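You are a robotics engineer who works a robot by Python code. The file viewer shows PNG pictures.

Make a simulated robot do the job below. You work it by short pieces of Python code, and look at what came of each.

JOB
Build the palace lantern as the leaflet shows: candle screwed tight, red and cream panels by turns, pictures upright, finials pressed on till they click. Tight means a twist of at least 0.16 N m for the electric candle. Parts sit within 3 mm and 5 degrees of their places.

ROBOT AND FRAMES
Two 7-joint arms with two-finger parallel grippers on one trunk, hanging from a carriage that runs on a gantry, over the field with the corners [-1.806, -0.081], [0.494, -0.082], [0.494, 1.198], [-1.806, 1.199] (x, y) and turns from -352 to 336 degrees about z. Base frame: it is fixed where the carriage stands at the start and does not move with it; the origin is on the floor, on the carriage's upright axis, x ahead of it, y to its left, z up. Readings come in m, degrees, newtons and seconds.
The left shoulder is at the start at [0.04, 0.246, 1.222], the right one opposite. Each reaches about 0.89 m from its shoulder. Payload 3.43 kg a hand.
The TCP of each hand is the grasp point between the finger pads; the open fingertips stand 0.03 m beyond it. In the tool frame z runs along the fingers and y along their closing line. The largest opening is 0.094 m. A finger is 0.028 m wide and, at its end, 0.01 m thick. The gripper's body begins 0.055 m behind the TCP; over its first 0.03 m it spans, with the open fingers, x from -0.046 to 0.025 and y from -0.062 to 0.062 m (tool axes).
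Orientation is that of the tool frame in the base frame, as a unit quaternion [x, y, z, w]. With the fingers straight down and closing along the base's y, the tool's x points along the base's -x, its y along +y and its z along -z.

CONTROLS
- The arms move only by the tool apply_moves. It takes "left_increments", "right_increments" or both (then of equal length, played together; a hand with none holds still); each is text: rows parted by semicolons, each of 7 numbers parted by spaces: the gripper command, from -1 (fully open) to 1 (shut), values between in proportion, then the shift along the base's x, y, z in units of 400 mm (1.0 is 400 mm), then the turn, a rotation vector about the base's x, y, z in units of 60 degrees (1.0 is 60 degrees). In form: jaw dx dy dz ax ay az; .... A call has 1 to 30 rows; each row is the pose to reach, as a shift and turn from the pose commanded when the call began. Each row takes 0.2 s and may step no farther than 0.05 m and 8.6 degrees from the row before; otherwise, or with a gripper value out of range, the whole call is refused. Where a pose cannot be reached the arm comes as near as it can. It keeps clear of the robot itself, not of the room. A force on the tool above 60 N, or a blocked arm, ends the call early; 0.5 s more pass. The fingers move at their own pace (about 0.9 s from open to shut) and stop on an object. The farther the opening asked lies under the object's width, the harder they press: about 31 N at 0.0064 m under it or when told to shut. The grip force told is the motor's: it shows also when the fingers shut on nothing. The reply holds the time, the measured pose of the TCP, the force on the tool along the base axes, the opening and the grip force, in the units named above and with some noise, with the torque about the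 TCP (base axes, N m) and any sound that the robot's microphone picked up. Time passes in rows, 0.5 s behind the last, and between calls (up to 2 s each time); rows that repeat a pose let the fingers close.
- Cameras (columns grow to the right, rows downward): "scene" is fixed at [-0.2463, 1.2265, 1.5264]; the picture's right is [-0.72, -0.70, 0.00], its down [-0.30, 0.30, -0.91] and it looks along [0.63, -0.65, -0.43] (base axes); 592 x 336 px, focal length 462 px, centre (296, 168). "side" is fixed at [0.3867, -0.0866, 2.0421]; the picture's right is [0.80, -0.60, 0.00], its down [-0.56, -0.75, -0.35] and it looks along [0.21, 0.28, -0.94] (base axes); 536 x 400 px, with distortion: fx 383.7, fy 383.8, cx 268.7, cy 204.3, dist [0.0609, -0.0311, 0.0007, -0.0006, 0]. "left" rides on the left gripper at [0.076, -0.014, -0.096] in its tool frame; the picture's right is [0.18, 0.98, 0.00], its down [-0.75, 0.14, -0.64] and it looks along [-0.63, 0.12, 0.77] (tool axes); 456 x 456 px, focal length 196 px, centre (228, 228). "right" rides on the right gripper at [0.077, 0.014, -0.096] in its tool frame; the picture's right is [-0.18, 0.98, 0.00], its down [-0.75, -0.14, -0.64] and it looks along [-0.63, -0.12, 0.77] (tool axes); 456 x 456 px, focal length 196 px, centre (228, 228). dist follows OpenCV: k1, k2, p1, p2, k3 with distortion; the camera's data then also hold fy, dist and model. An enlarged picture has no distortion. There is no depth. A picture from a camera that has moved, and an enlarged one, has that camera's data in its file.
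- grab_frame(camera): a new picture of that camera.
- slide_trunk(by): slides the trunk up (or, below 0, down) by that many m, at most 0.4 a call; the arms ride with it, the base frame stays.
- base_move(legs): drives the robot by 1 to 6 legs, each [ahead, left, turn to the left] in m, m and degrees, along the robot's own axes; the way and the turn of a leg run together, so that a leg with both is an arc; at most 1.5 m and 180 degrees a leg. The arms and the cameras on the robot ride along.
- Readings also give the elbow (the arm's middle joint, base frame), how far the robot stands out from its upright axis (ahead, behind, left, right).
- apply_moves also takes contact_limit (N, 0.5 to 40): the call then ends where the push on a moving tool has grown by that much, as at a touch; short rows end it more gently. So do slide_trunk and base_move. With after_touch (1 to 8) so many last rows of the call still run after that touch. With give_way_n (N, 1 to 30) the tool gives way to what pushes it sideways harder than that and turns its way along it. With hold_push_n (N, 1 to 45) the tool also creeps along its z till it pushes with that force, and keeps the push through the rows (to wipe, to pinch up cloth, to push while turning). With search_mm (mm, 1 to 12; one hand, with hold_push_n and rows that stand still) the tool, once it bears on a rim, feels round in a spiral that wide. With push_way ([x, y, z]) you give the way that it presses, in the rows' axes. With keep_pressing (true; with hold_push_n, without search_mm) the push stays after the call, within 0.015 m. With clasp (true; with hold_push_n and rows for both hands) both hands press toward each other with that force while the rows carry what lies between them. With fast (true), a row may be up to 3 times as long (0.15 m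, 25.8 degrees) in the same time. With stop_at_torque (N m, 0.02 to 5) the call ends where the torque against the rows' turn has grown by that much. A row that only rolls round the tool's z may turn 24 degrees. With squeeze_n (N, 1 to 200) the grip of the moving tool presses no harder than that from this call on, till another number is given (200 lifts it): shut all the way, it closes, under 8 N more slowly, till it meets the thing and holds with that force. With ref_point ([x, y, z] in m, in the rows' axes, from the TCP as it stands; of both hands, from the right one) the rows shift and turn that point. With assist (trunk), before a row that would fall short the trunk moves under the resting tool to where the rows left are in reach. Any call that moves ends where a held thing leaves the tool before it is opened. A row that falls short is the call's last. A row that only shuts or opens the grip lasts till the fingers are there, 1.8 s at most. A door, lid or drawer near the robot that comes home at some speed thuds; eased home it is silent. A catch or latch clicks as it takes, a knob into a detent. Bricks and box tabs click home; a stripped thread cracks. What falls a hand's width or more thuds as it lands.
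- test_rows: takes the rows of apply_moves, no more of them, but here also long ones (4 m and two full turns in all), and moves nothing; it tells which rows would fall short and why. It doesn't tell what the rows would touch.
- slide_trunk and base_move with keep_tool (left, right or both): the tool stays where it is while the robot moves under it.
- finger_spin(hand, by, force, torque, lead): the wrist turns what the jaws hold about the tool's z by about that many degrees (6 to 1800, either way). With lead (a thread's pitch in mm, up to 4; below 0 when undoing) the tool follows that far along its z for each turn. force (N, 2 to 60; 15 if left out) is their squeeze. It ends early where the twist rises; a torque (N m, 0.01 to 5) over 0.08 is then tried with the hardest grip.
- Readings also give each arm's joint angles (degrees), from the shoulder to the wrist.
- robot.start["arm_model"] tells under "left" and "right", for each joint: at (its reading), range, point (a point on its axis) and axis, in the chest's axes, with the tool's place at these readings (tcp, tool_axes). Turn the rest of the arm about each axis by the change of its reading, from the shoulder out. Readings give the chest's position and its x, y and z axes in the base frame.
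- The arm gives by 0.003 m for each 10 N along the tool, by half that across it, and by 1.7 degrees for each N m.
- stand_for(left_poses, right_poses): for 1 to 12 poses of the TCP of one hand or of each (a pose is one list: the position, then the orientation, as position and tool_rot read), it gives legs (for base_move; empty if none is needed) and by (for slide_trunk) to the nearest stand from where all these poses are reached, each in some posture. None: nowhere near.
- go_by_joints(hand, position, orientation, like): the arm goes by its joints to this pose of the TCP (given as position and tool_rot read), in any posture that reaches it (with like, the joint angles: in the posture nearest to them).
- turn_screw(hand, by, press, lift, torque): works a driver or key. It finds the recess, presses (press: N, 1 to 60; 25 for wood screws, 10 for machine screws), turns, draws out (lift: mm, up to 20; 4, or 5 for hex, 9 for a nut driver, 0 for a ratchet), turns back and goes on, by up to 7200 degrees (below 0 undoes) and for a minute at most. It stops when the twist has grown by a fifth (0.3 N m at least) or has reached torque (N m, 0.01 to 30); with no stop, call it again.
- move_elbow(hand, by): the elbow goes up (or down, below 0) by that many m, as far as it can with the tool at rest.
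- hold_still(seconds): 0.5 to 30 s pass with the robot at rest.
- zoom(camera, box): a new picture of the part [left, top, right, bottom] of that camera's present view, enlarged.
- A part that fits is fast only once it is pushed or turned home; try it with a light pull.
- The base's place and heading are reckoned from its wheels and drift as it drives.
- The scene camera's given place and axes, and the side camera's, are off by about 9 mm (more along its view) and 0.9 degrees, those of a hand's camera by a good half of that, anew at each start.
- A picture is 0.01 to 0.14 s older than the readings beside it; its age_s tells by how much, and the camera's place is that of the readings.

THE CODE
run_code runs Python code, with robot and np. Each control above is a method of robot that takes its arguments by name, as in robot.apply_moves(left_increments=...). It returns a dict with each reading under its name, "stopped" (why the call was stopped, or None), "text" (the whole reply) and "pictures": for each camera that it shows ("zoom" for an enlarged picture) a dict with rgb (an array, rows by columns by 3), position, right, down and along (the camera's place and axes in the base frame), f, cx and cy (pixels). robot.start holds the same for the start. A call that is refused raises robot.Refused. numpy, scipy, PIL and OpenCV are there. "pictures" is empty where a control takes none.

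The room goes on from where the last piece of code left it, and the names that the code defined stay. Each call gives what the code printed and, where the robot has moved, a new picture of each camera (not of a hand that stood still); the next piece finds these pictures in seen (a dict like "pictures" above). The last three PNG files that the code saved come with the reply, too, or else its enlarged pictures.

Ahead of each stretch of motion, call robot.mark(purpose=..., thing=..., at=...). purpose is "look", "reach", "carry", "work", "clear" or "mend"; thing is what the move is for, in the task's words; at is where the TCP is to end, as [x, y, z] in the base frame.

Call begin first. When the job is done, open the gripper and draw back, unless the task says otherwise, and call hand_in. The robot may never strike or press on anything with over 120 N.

Request:
begin()

```text
The code runs in /workdir/runs/start0.
t: 0.0
left_position: [0.4533, 0.4712, 1.2008]
left_tool_rot: [0.0, 1.0, 0.0, 0.0]
left_contact_force: [0.6, 1.1, -0.8]
left_wrist_torque: [-0.03, -0.04, -0.01]
left_finger_gap: 0.0935
left_gripper_force: 0.1
left_joint angles: [-18.4, 139.9, 15.6, 90.4, -77.9, 46.5, 111.1]
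left_elbow: [0.1533, 0.4594, 1.463]
right_position: [0.3168, 0.0518, 1.2014]
right_tool_rot: [0.0, 1.0, 0.0, 0.0]
right_contact_force: [-0.5, -0.2, 0.1]
right_wrist_torque: [0.0, 0.0, 0.0]
right_finger_gap: 0.0939
right_gripper_force: 0.0
right_joint angles: [154.2, 4.0, -109.8, 110.5, -47.4, 54.1, -153.4]
right_elbow: [0.1984, -0.2404, 1.5243]
trunk travel left (down, up): [-0.375, 0.406]
robot x, y, heading: [0.0004, 0.0009, 0.0]
stands out: [0.504, 0.094, 0.535, 0.316]
chest position: [-0.0002, 0.0002, 1.2217]
chest axes: [[1.0, 0.0, 0.0], [0.0, 1.0, 0.0], [0.0, 0.0, 1.0]]
at 0 s; pictures: scene, right, left, side
```

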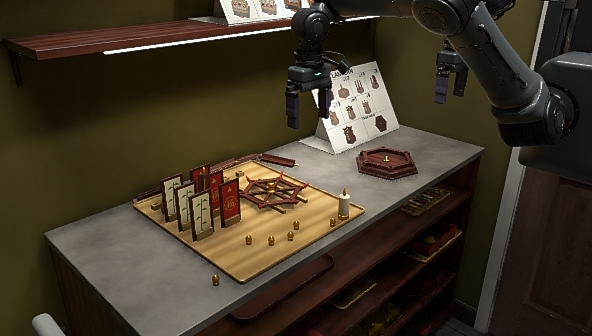

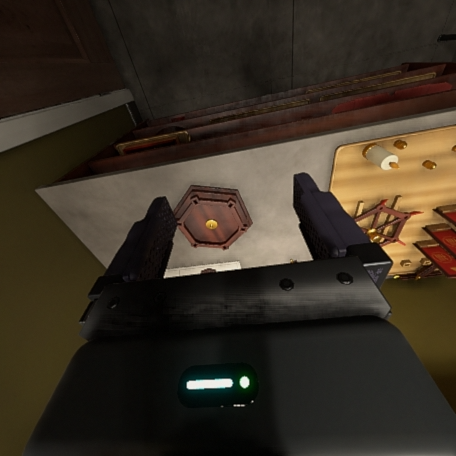

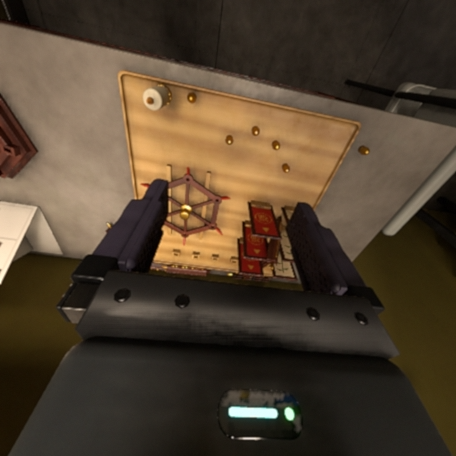

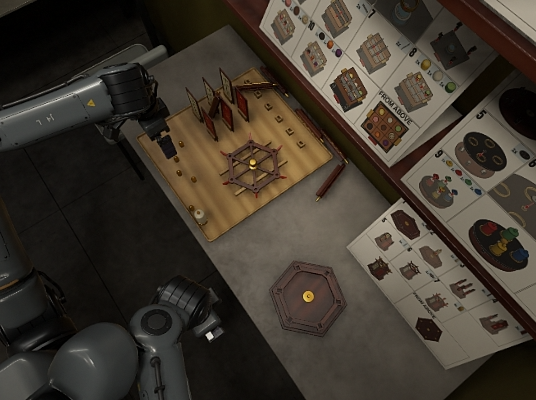

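```python
from PIL import Image
import os
print(os.getcwd())
print(robot.start.keys())
for k,v in robot.start['pictures'].items():
    print(k,{a:(b if a!='rgb' else b.shape) for a,b in v.items()})
print(robot.start['arm_model'])
def zs(cam,box,name):
    r=robot.zoom(camera=cam,box=box)
    p=r['pictures']['zoom']
    Image.fromarray(p['rgb']).save(name)
    print(name,{a:(b if a!='rgb' else b.shape) for a,b in p.items()})
    return p
z1=zs('scene',[305,55,405,160],'z1.png')
z2=zs('side',[340,190,536,380],'z2.png')
z3=zs('scene',[125,140,375,295],'z3.png')
```

```text
/workdir/runs/start0
dict_keys(['stopped', 'text', 't', 'left_position', 'left_tool_rot', 'left_contact_force', 'left_wrist_torque', 'left_finger_gap', 'left_gripper_force', 'left_joint angles', 'left_elbow', 'right_position', 'right_tool_rot', 'right_contact_force', 'right_wrist_torque', 'right_finger_gap', 'right_gripper_force', 'right_joint angles', 'right_elbow', 'trunk travel left (down, up)', 'robot x, y, heading', 'stands out', 'chest position', 'chest axes', 'pictures', 'arm_model'])
scene {'position': array([-0.2463,  1.2265,  1.5264]), 'right': array([-0.7158, -0.6983,  0.    ]), 'down': array([-0.2971,  0.3046, -0.905 ]), 'along': array([ 0.6319, -0.6478, -0.4255]), 'f': 461.6, 'cx': 296.0, 'cy': 168.0, 'age_s': 0.026, 'rgb': (336, 592, 3)}
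right {'position': array([0.2404, 0.0661, 1.2972]), 'right': array([ 1.841e-01,  9.830e-01, -5.000e-04]), 'down': array([ 0.753 , -0.1406,  0.6428]), 'along': array([ 0.6318, -0.1186, -0.766 ]), 'f': 196.3, 'cx': 228.0, 'cy': 228.0, 'age_s': 0.013, 'rgb': (456, 456, 3)}
left {'position': array([0.377 , 0.4566, 1.2971]), 'right': array([-1.840e-01,  9.829e-01,  6.000e-04]), 'down': array([0.7533, 0.1406, 0.6425]), 'along': array([ 0.6315,  0.1186, -0.7663]), 'f': 196.3, 'cx': 228.0, 'cy': 228.0, 'age_s': 0.026, 'rgb': (456, 456, 3)}
side {'position': array([ 0.3867, -0.0866,  2.0421]), 'right': array([ 0.8035, -0.5952,  0.    ]), 'down': array([-0.5587, -0.7542, -0.3451]), 'along': array([ 0.2054,  0.2773, -0.9386]), 'f': 383.7, 'cx': 268.7, 'cy': 204.3, 'fy': 383.8, 'dist': array([ 0.0609, -0.0311,  0.0007, -0.0006,  0.    ]), 'model': 'radial', 'age_s': 0.02, 'rgb': (400, 536, 3)}
{'left': {'at': [-18.38, 139.94, 15.58, 90.36, -77.88, 46.51, 111.08], 'range': [[-66.0, 170.0], [-23.0, 147.0], [-147.0, 147.0], [2.0, 144.0], [-84.0, 84.0], [-115.0, 115.0], [-172.0, 172.0]], 'point': [[0.04, 0.1732, 0.0], [0.04, 0.2462, 0.0], [0.0645, 0.3116, 0.0738], [0.1521, 0.4578, 0.2417], [0.4335, 0.4185, 0.2235], [0.4539, 0.4714, 0.1697], [0.4539, 0.4714, 0.1147]], 'axis': [[0.0, -1.0, 0.0], [0.949, 0.0, -0.3154], [-0.2414, -0.6435, -0.7263], [0.0593, 0.7373, -0.673], [-0.2475, -0.6422, -0.7254], [-0.9331, 0.3597, 0.0], [0.0, 0.0, 1.0]], 'slides': [False, False, False, False, False, False, False], 'tcp': [0.4539, 0.4714, -0.0203], 'tool_axes': [[-1.0, 0.0001, 0.0], [0.0001, 1.0, 0.0], [0.0, 0.0, -1.0]]}, 'right': {'at': [154.17, 4.01, -109.8, 110.48, -47.42, 54.12, -153.44], 'range': [[-66.0, 170.0], [-23.0, 147.0], [-147.0, 147.0], [2.0, 144.0], [-84.0, 84.0], [-115.0, 115.0], [-172.0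, 172.0]], 'point': [[0.04, -0.1732, 0.0], [0.04, -0.2462, 0.0], [0.0842, -0.2533, 0.0913], [0.1977, -0.2405, 0.3015], [0.2594, 0.0235, 0.2145], [0.3161, 0.0519, 0.1687], [0.3161, 0.0518, 0.1137]], 'axis': [[0.0, -1.0, 0.0], [0.9001, 0.0, -0.4356], [0.4346, -0.0699, 0.8979], [-0.8366, 0.3378, 0.4312], [0.5238, 0.2629, 0.8103], [-0.4479, 0.8941, -0.0005], [0.0003, -0.0004, -1.0]], 'slides': [False, False, False, False, False, False, False], 'tcp': [0.3161, 0.0518, -0.0213], 'tool_axes': [[-1.0, -0.0008, -0.0003], [-0.0008, 1.0, -0.0004], [0.0003, -0.0004, -1.0]]}}
z1.png {'position': array([-0.2463,  1.2265,  1.5264]), 'right': array([-0.7158, -0.6983,  0.    ]), 'down': array([-0.2971,  0.3046, -0.905 ]), 'along': array([ 0.6319, -0.6478, -0.4255]), 'f': 1477.0, 'cx': 107.2, 'cy': 361.6, 'age_s': 0.026, 'rgb': (336, 592, 3)}
z2.png {'position': array([ 0.3867, -0.0866,  2.0421]), 'right': array([ 0.8035, -0.5952,  0.    ]), 'down': array([-0.5587, -0.7542, -0.3451]), 'along': array([ 0.2054,  0.2773, -0.9386]), 'f': 809.2, 'cx': -41.6, 'cy': 30.0, 'age_s': 0.02, 'rgb': (396, 536, 3)}
z3.png {'position': array([-0.2463,  1.2265,  1.5264]), 'right': array([-0.7158, -0.6983,  0.    ]), 'down': array([-0.2971,  0.3046, -0.905 ]), 'along': array([ 0.6319, -0.6478, -0.4255]), 'f': 1000.6, 'cx': 395.7, 'cy': 60.7, 'age_s': 0.026, 'rgb': (336, 592, 3)}
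at 0 s; pictures: z1.png, z2.png, z3.png
```

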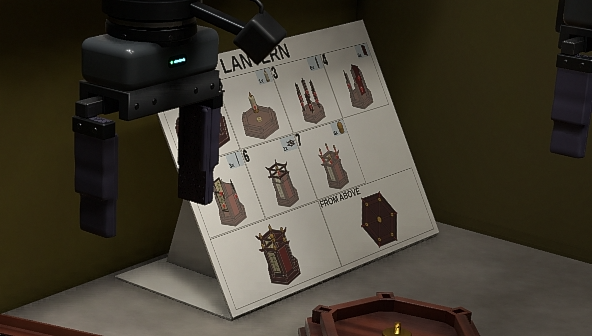

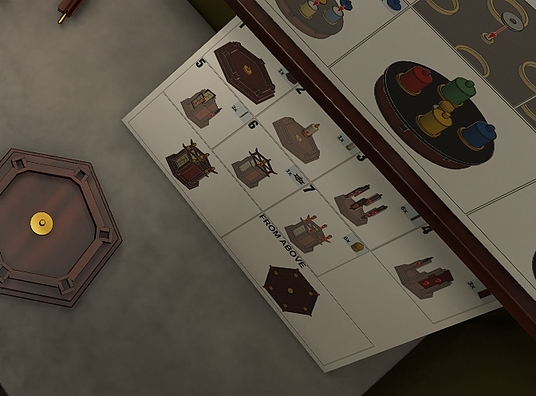

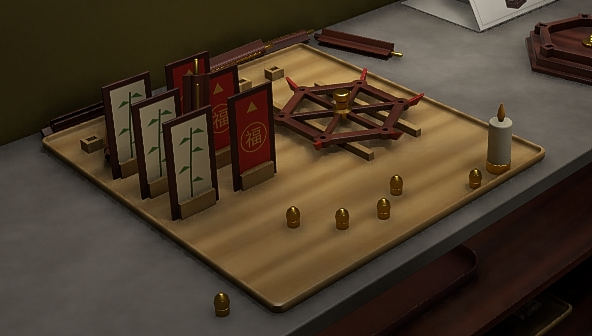

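```python
z1=zs('scene',[325,60,391,116],'z1.png')
z2=zs('scene',[325,95,391,151],'z2.png')
z3=zs('side',[355,200,445,290],'z3.png')
```

```text
z1.png {'position': array([-0.2463,  1.2265,  1.5264]), 'right': array([-0.7158, -0.6983,  0.    ]), 'down': array([-0.2971,  0.3046, -0.905 ]), 'along': array([ 0.6319, -0.6478, -0.4255]), 'f': 2769.5, 'cx': -76.0, 'cy': 648.0, 'age_s': 0.026, 'rgb': (336, 592, 3)}
z2.png {'position': array([-0.2463,  1.2265,  1.5264]), 'right': array([-0.7158, -0.6983,  0.    ]), 'down': array([-0.2971,  0.3046, -0.905 ]), 'along': array([ 0.6319, -0.6478, -0.4255]), 'f': 2769.5, 'cx': -76.0, 'cy': 438.0, 'age_s': 0.026, 'rgb': (336, 592, 3)}
z3.png {'position': array([ 0.3867, -0.0866,  2.0421]), 'right': array([ 0.8035, -0.5952,  0.    ]), 'down': array([-0.5587, -0.7542, -0.3451]), 'along': array([ 0.2054,  0.2773, -0.9386]), 'f': 1696.5, 'cx': -307.5, 'cy': 19.0, 'age_s': 0.02, 'rgb': (396, 536, 3)}
at 0 s; pictures: z1.png, z2.png, z3.png
```

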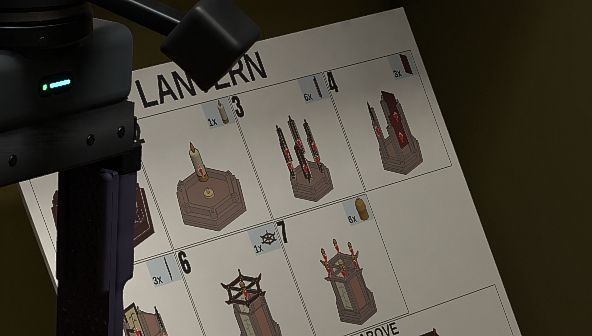

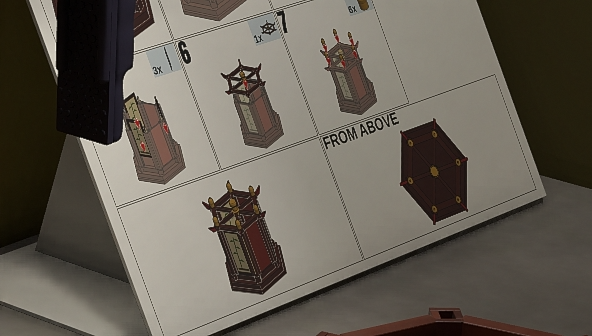

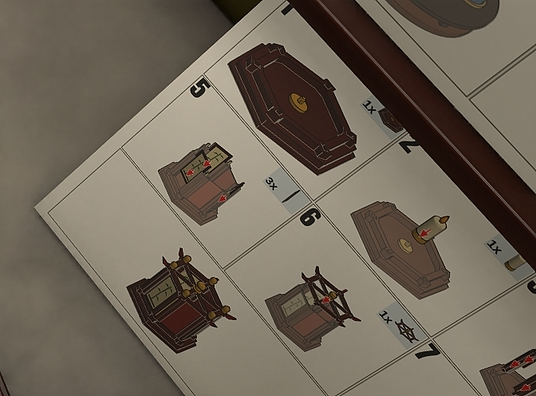

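```python
import cv2
def Z(cam,box,name,up=2):
    r=robot.zoom(camera=cam,box=box)
    p=r['pictures']['zoom']
    im=Image.fromarray(p['rgb'])
    if up!=1: im=im.resize((im.width*up,im.height*up),Image.LANCZOS)
    im.save(name)
    q=dict(p); q['f']=p['f']*up; q['cx']=(p['cx']+0.5)*up-0.5; q['cy']=(p['cy']+0.5)*up-0.5; q['rgb']=np.array(im)
    return q
def ray(p,u,v):
    d=p['along']+p['right']*(u-p['cx'])/p['f']+p['down']*(v-p['cy'])/p.get('fy',p['f'])
    return np.array(p['position']),d/np.linalg.norm(d)
def onz(p,u,v,z):
    o,d=ray(p,u,v); return o+d*(z-o[2])/d[2]
def proj(p,X):
    X=np.atleast_2d(X)-p['position']
    zz=X@p['along']
    return np.stack([p['cx']+p['f']*(X@p['right'])/zz,p['cy']+p.get('fy',p['f'])*(X@p['down'])/zz],-1)
def tri(*obs):
    A=np.zeros((3,3));b=np.zeros(3);R=[]
    for p,u,v in obs:
        o,d=ray(p,u,v);M=np.eye(3)-np.outer(d,d);A+=M;b+=M@o;R.append((o,M))
    X=np.linalg.solve(A,b)
    return X,[round(float(np.linalg.norm(M@(X-o)))*1000,1) for o,M in R]
np.set_printoptions(precision=4,suppress=True,linewidth=160)
sA=Z('side',[150,55,350,205],'z1.png')
sB=Z('side',[255,252,365,342],'z2.png')
cA=Z('scene',[130,145,250,245],'z3.png')
```

```text
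at 0 s; pictures: z1.png, z2.png, z3.png
```

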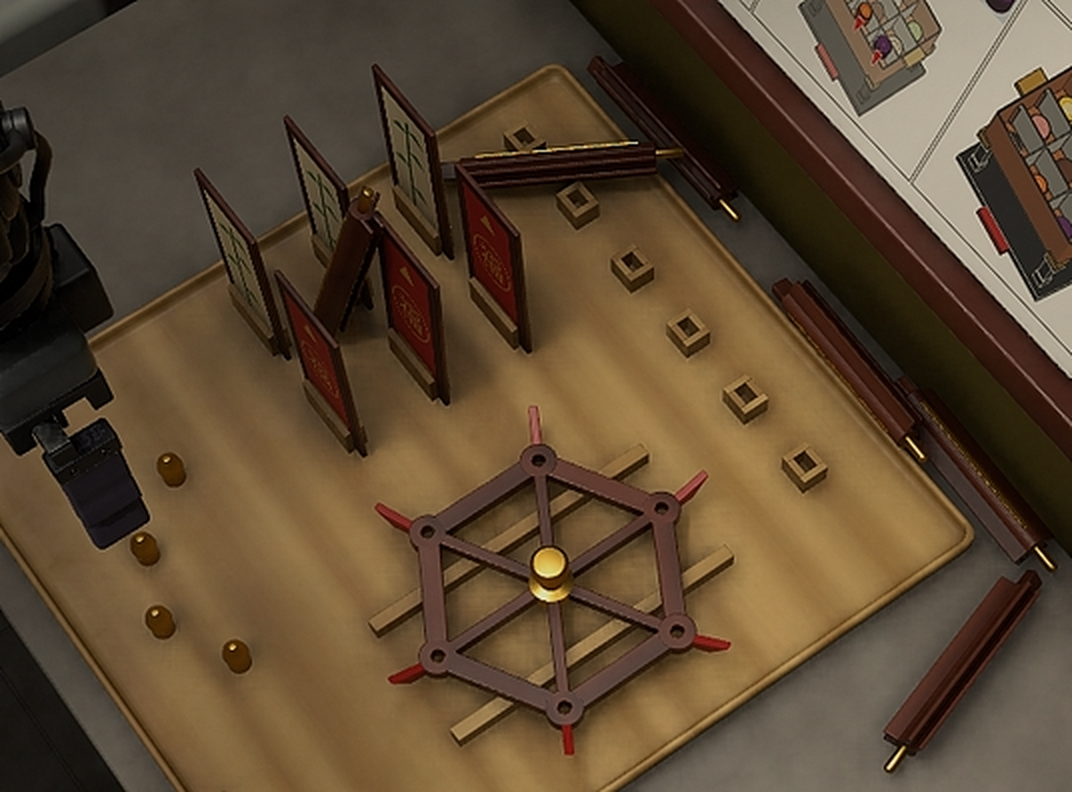

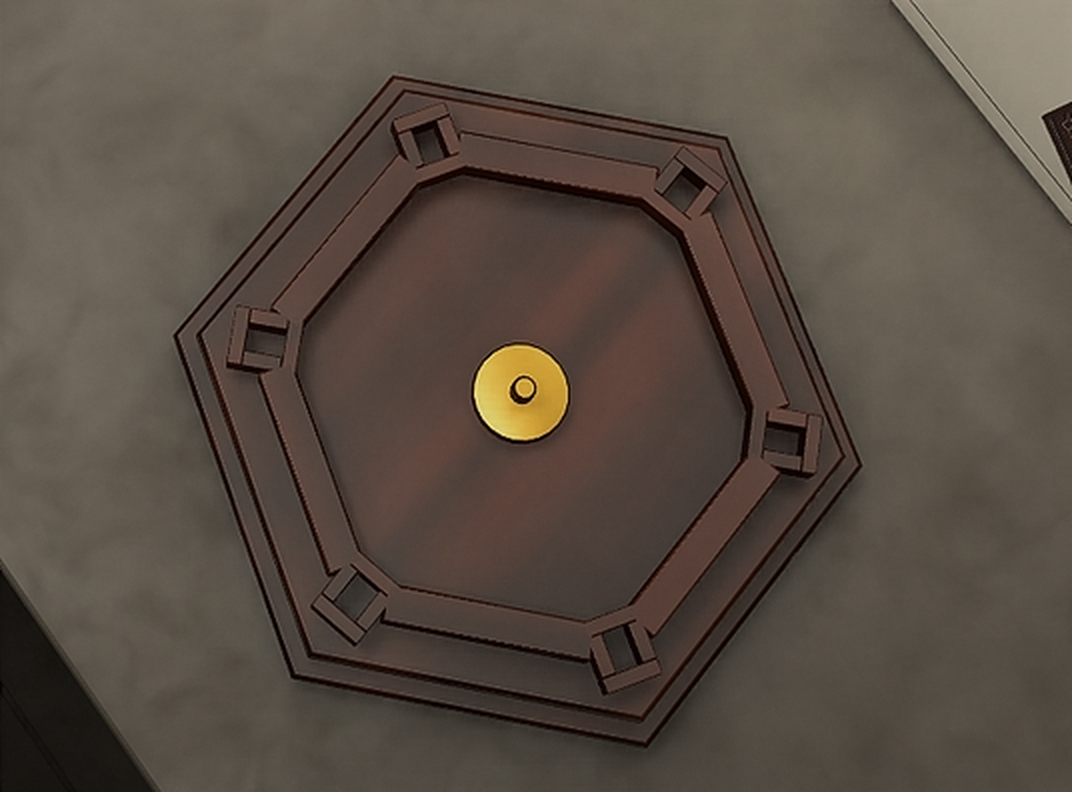

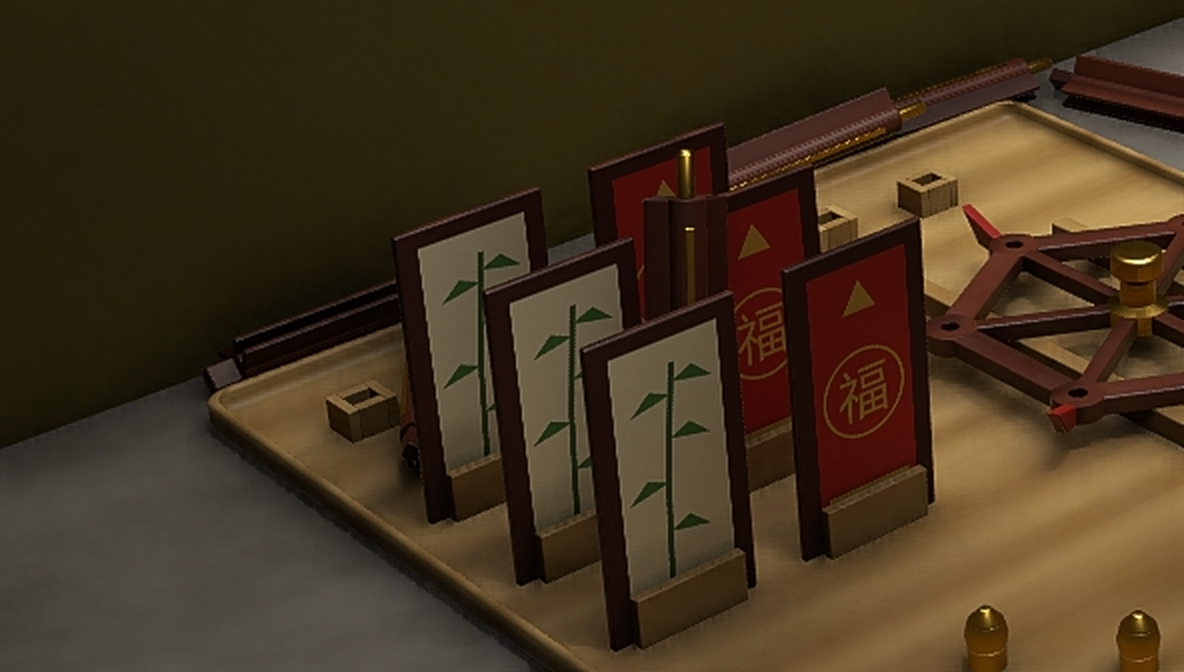

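```python
s1=Z('side',[245,55,305,111],'z1.png')
s2=Z('side',[285,98,355,168],'z2.png')
s3=Z('side',[295,150,365,206],'z3.png')
```

```text
at 0 s; pictures: z1.png, z2.png, z3.png
```

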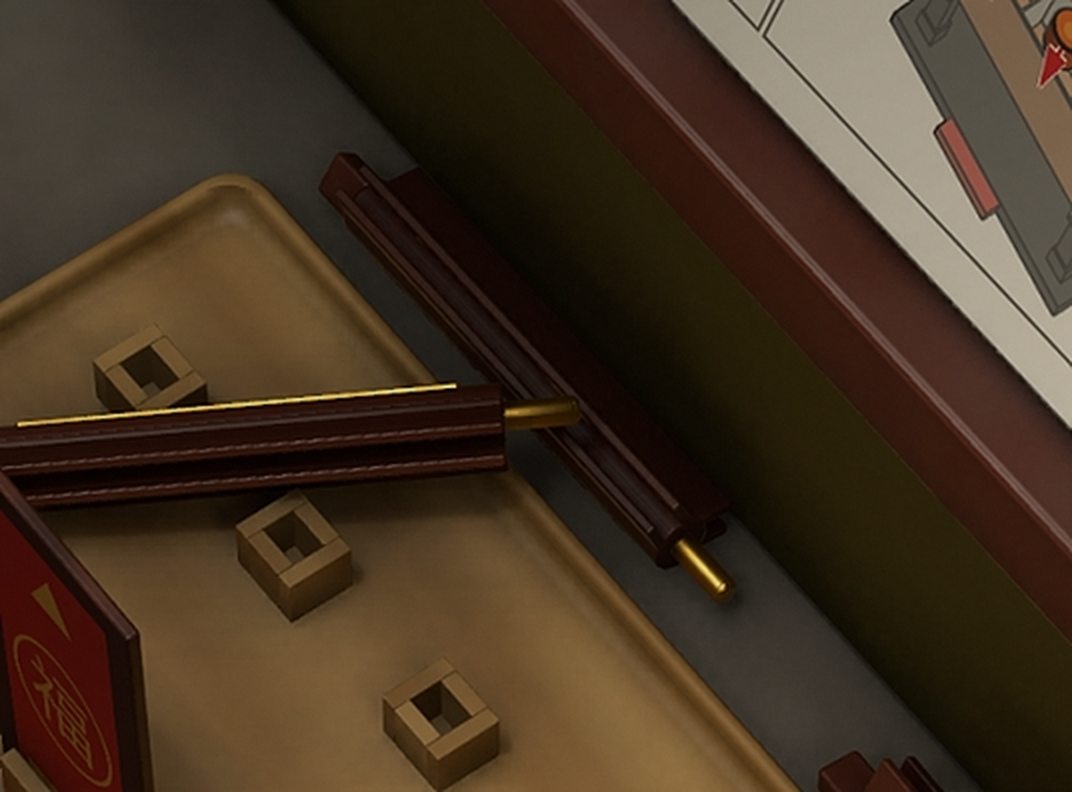

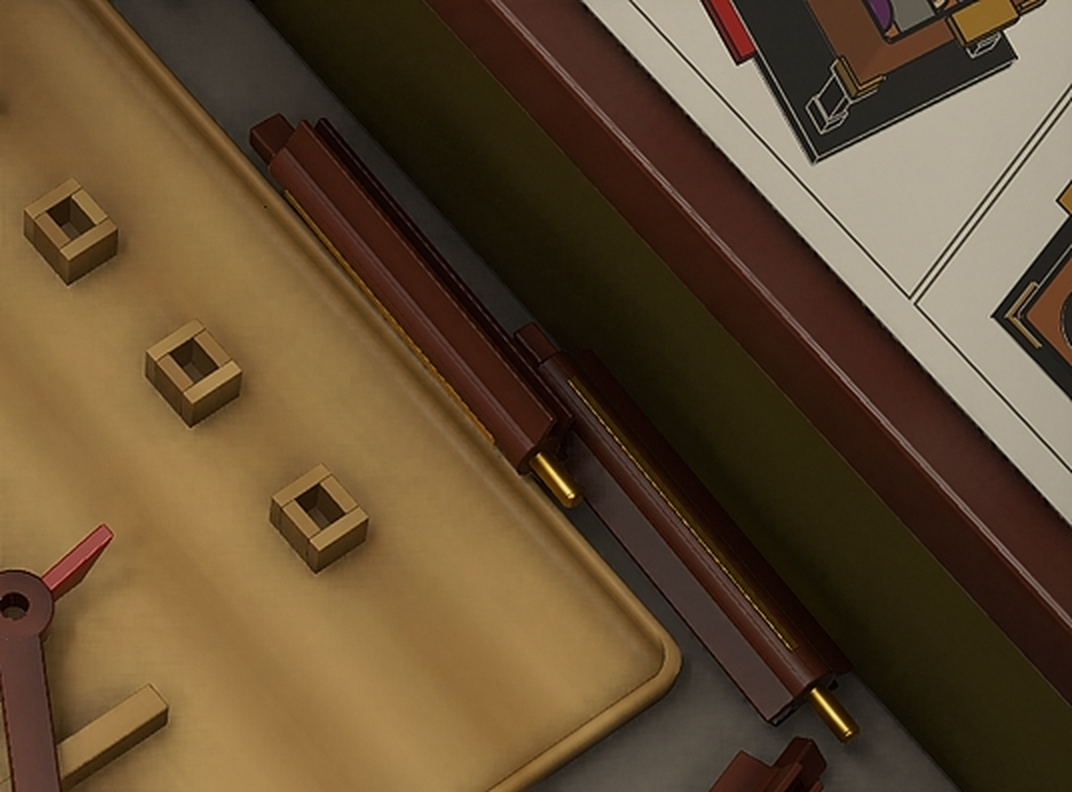

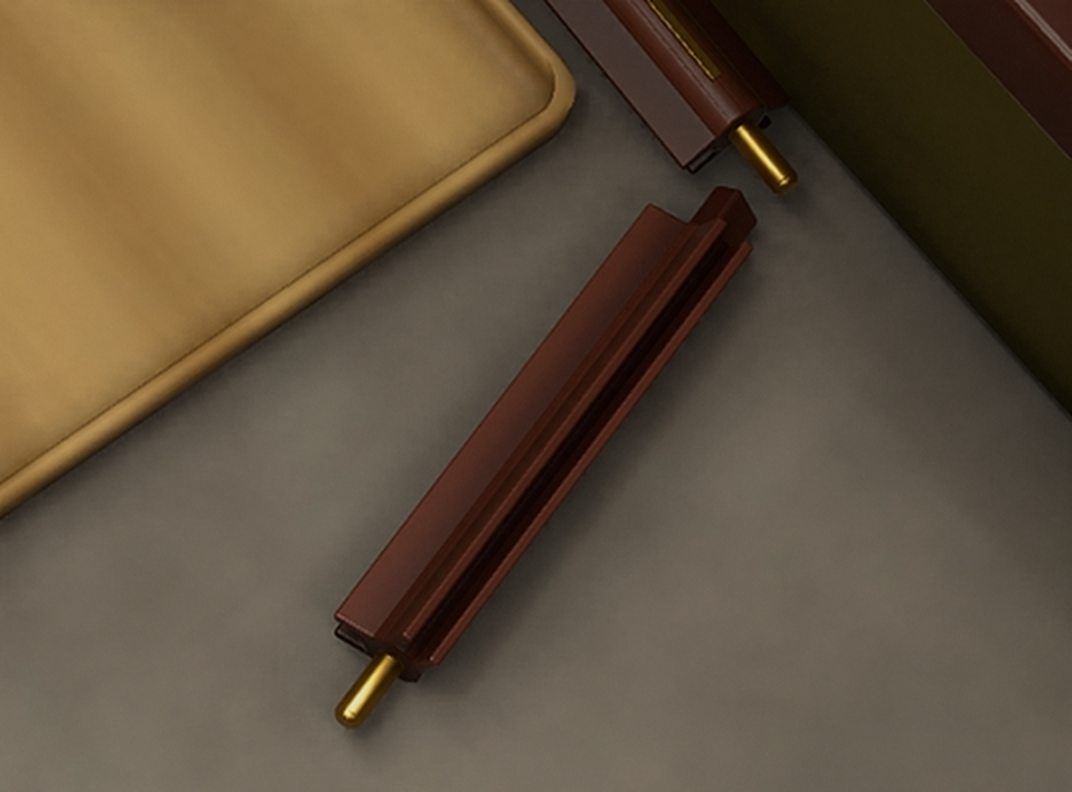

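```python
s4=Z('side',[180,62,260,146],'z1.png')
c2=Z('scene',[205,140,305,196],'z2.png')
c3=Z('scene',[235,165,335,221],'z3.png')
```

```text
at 0 s; pictures: z1.png, z2.png, z3.png
```

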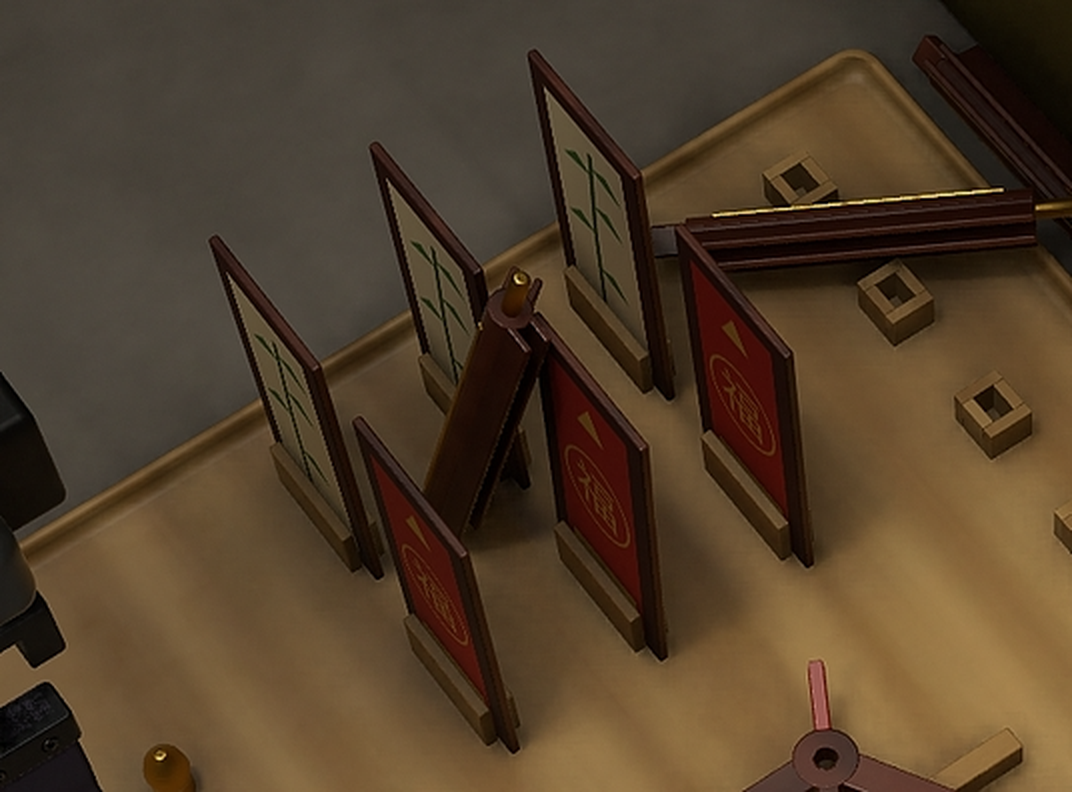

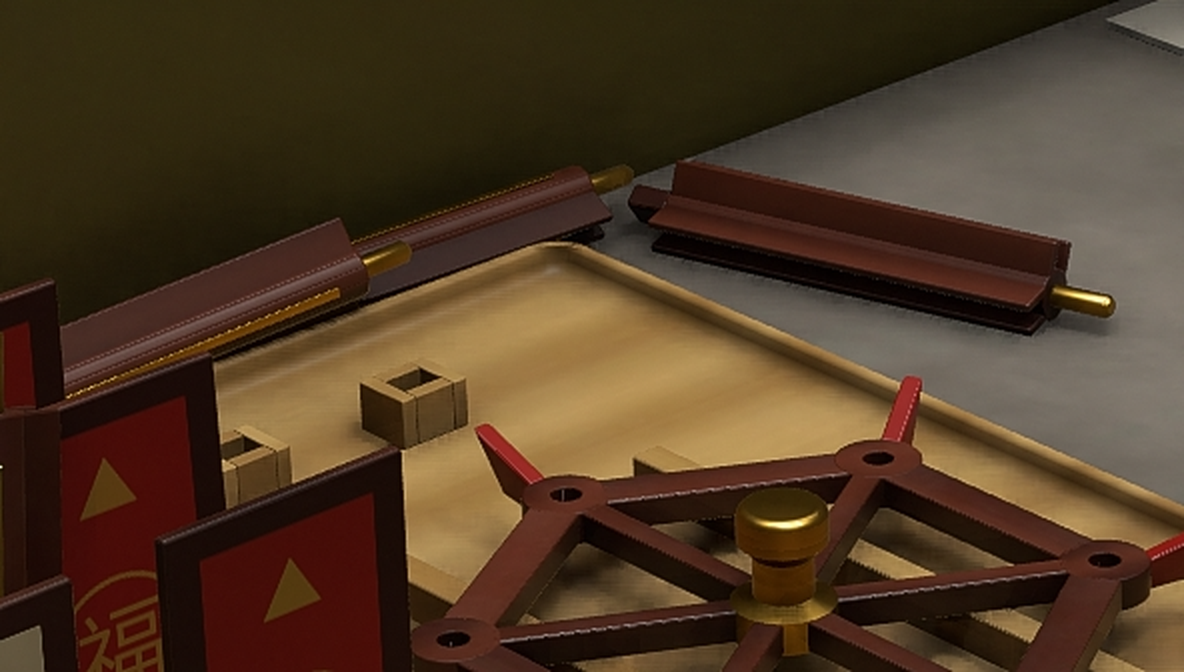

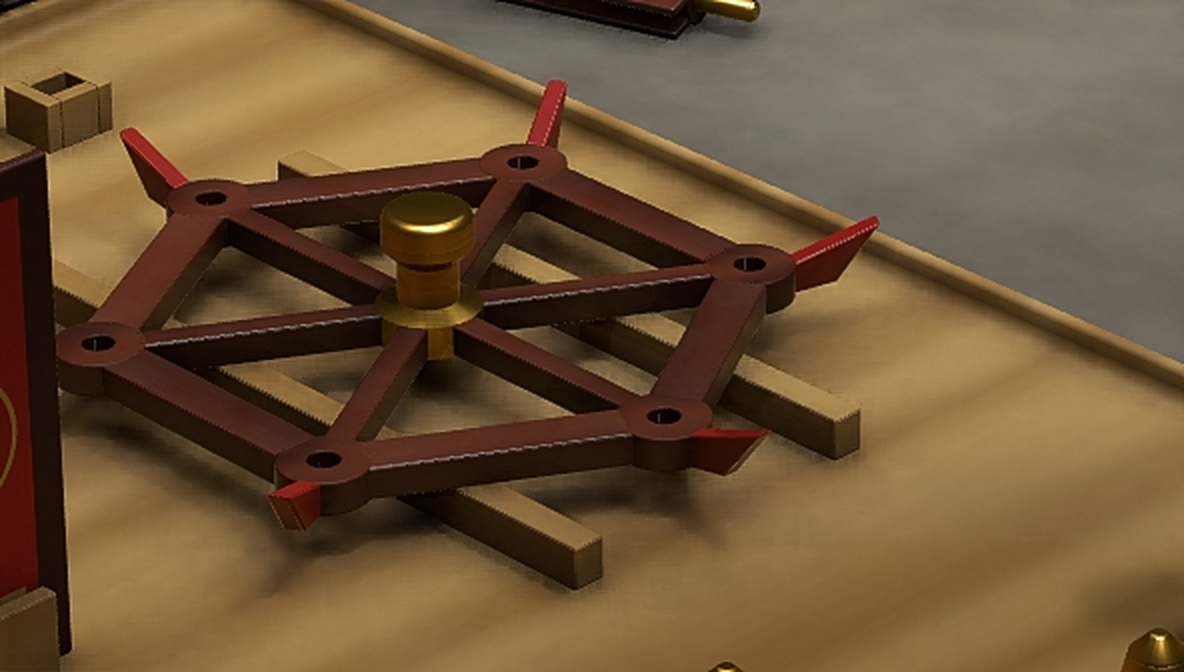

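```python
c4=Z('scene',[337,135,436,191],'z1.png')
c5=Z('scene',[270,180,369,236],'z2.png')
c6=Z('scene',[205,220,320,290],'z3.png')
```

```text
at 0 s; pictures: z1.png, z2.png, z3.png
```

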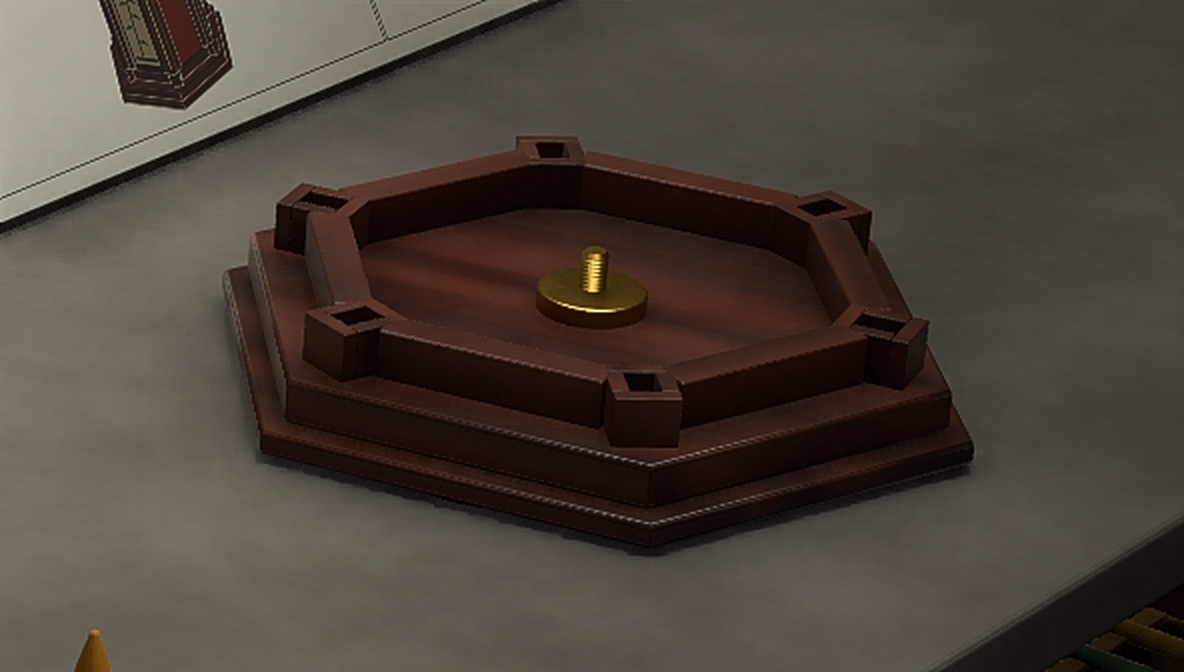

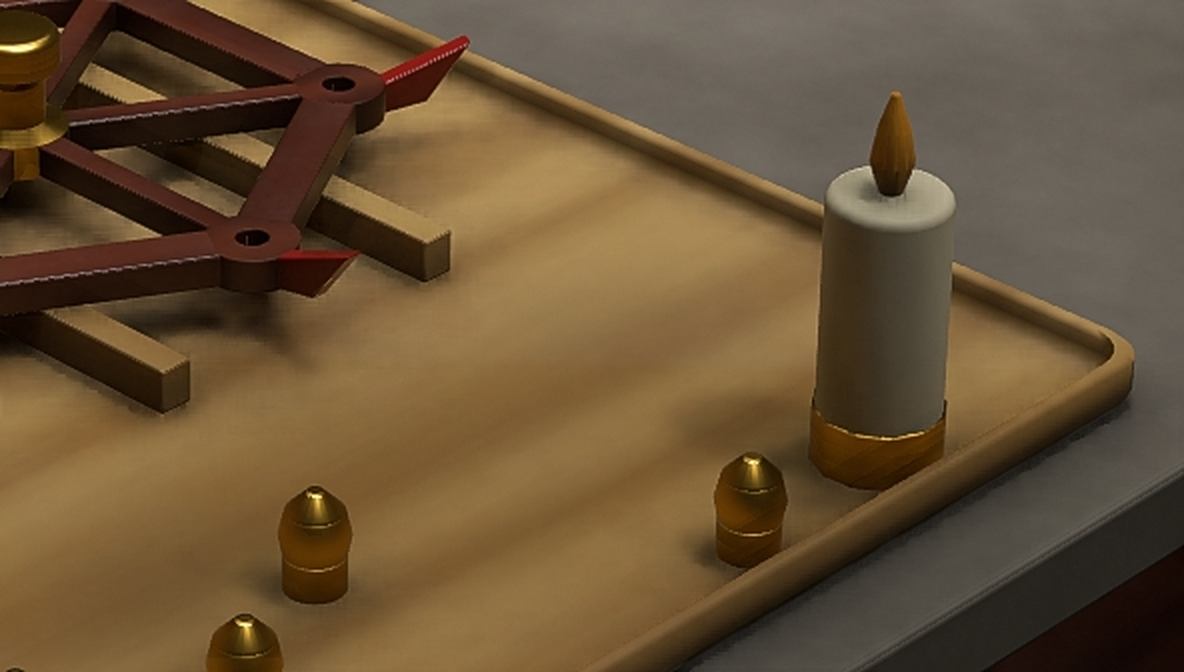

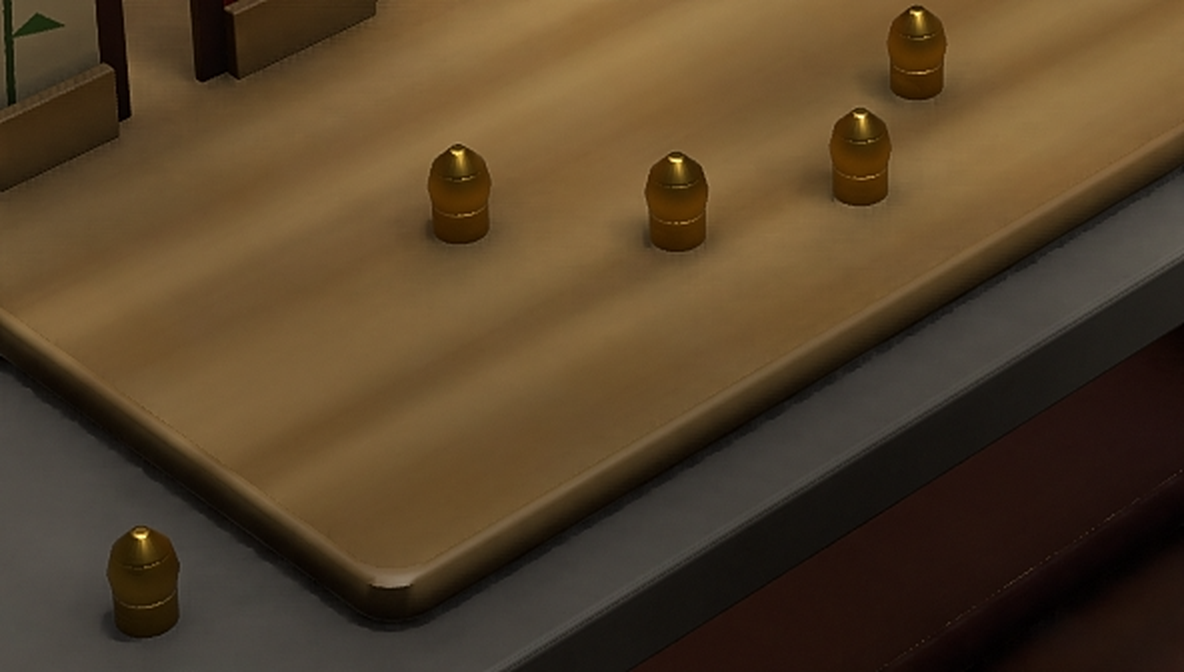

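```python
r1=Z('right',[168,175,260,267],'z1.png')
l1=Z('left',[140,155,240,255],'z2.png')
l2=Z('left',[215,190,315,290],'z3.png')
```

```text
at 0 s; pictures: z1.png, z2.png, z3.png
```

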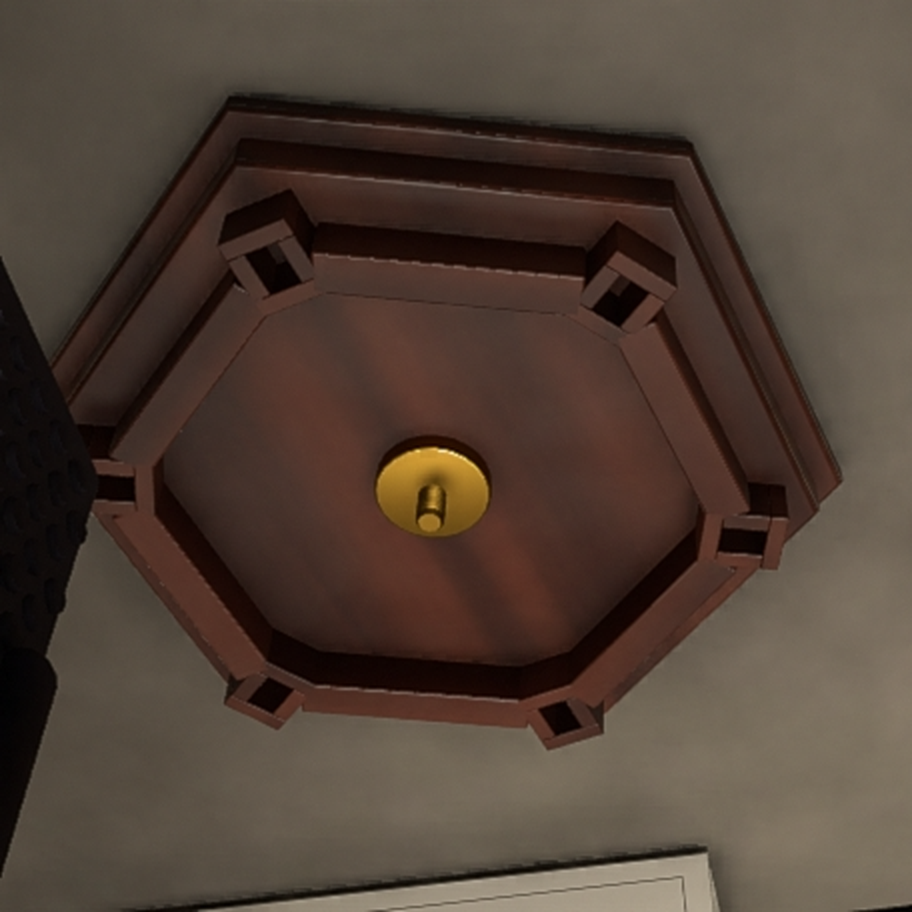

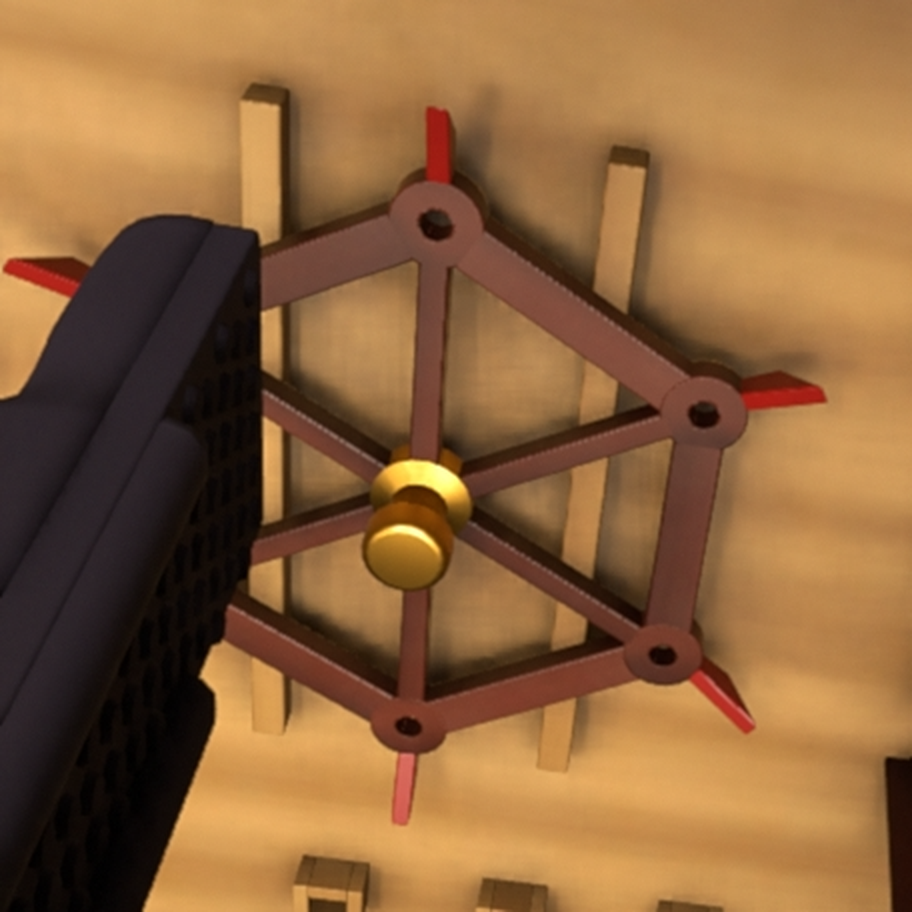

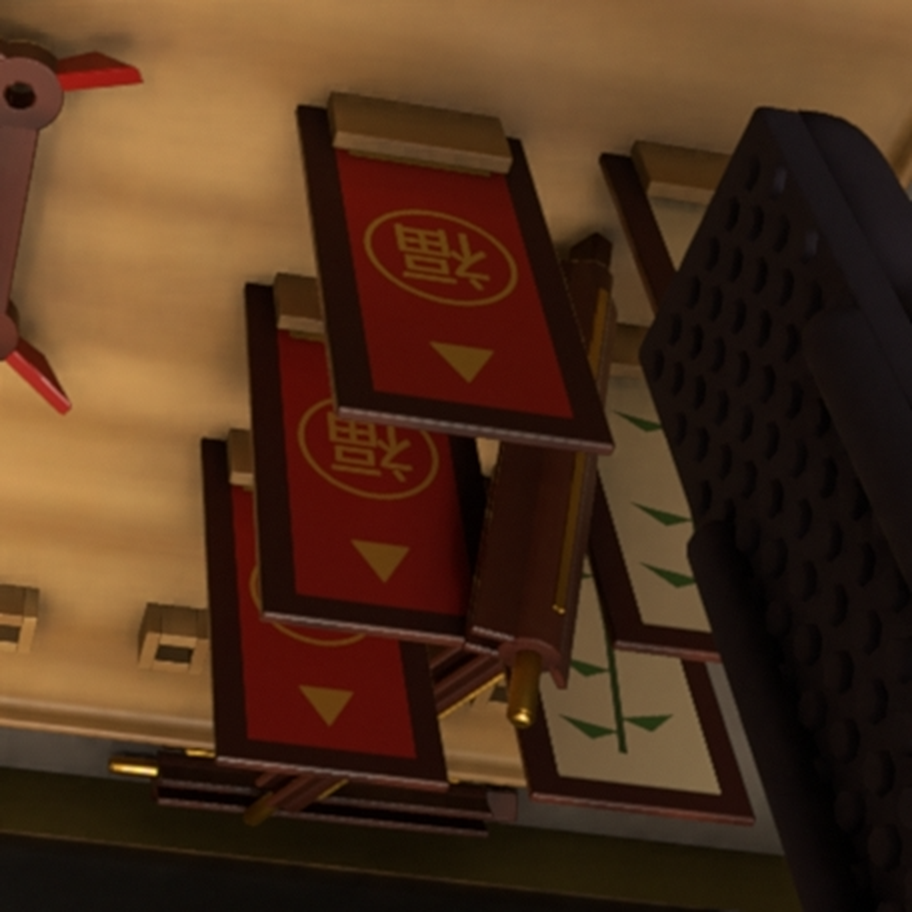

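```python
l3=Z('left',[130,70,300,180],'z1.png')
s5=Z('side',[160,130,240,240],'z2.png')
r2=Z('right',[340,130,456,290],'z3.png')
```

```text
at 0 s; pictures: z1.png, z2.png, z3.png
```

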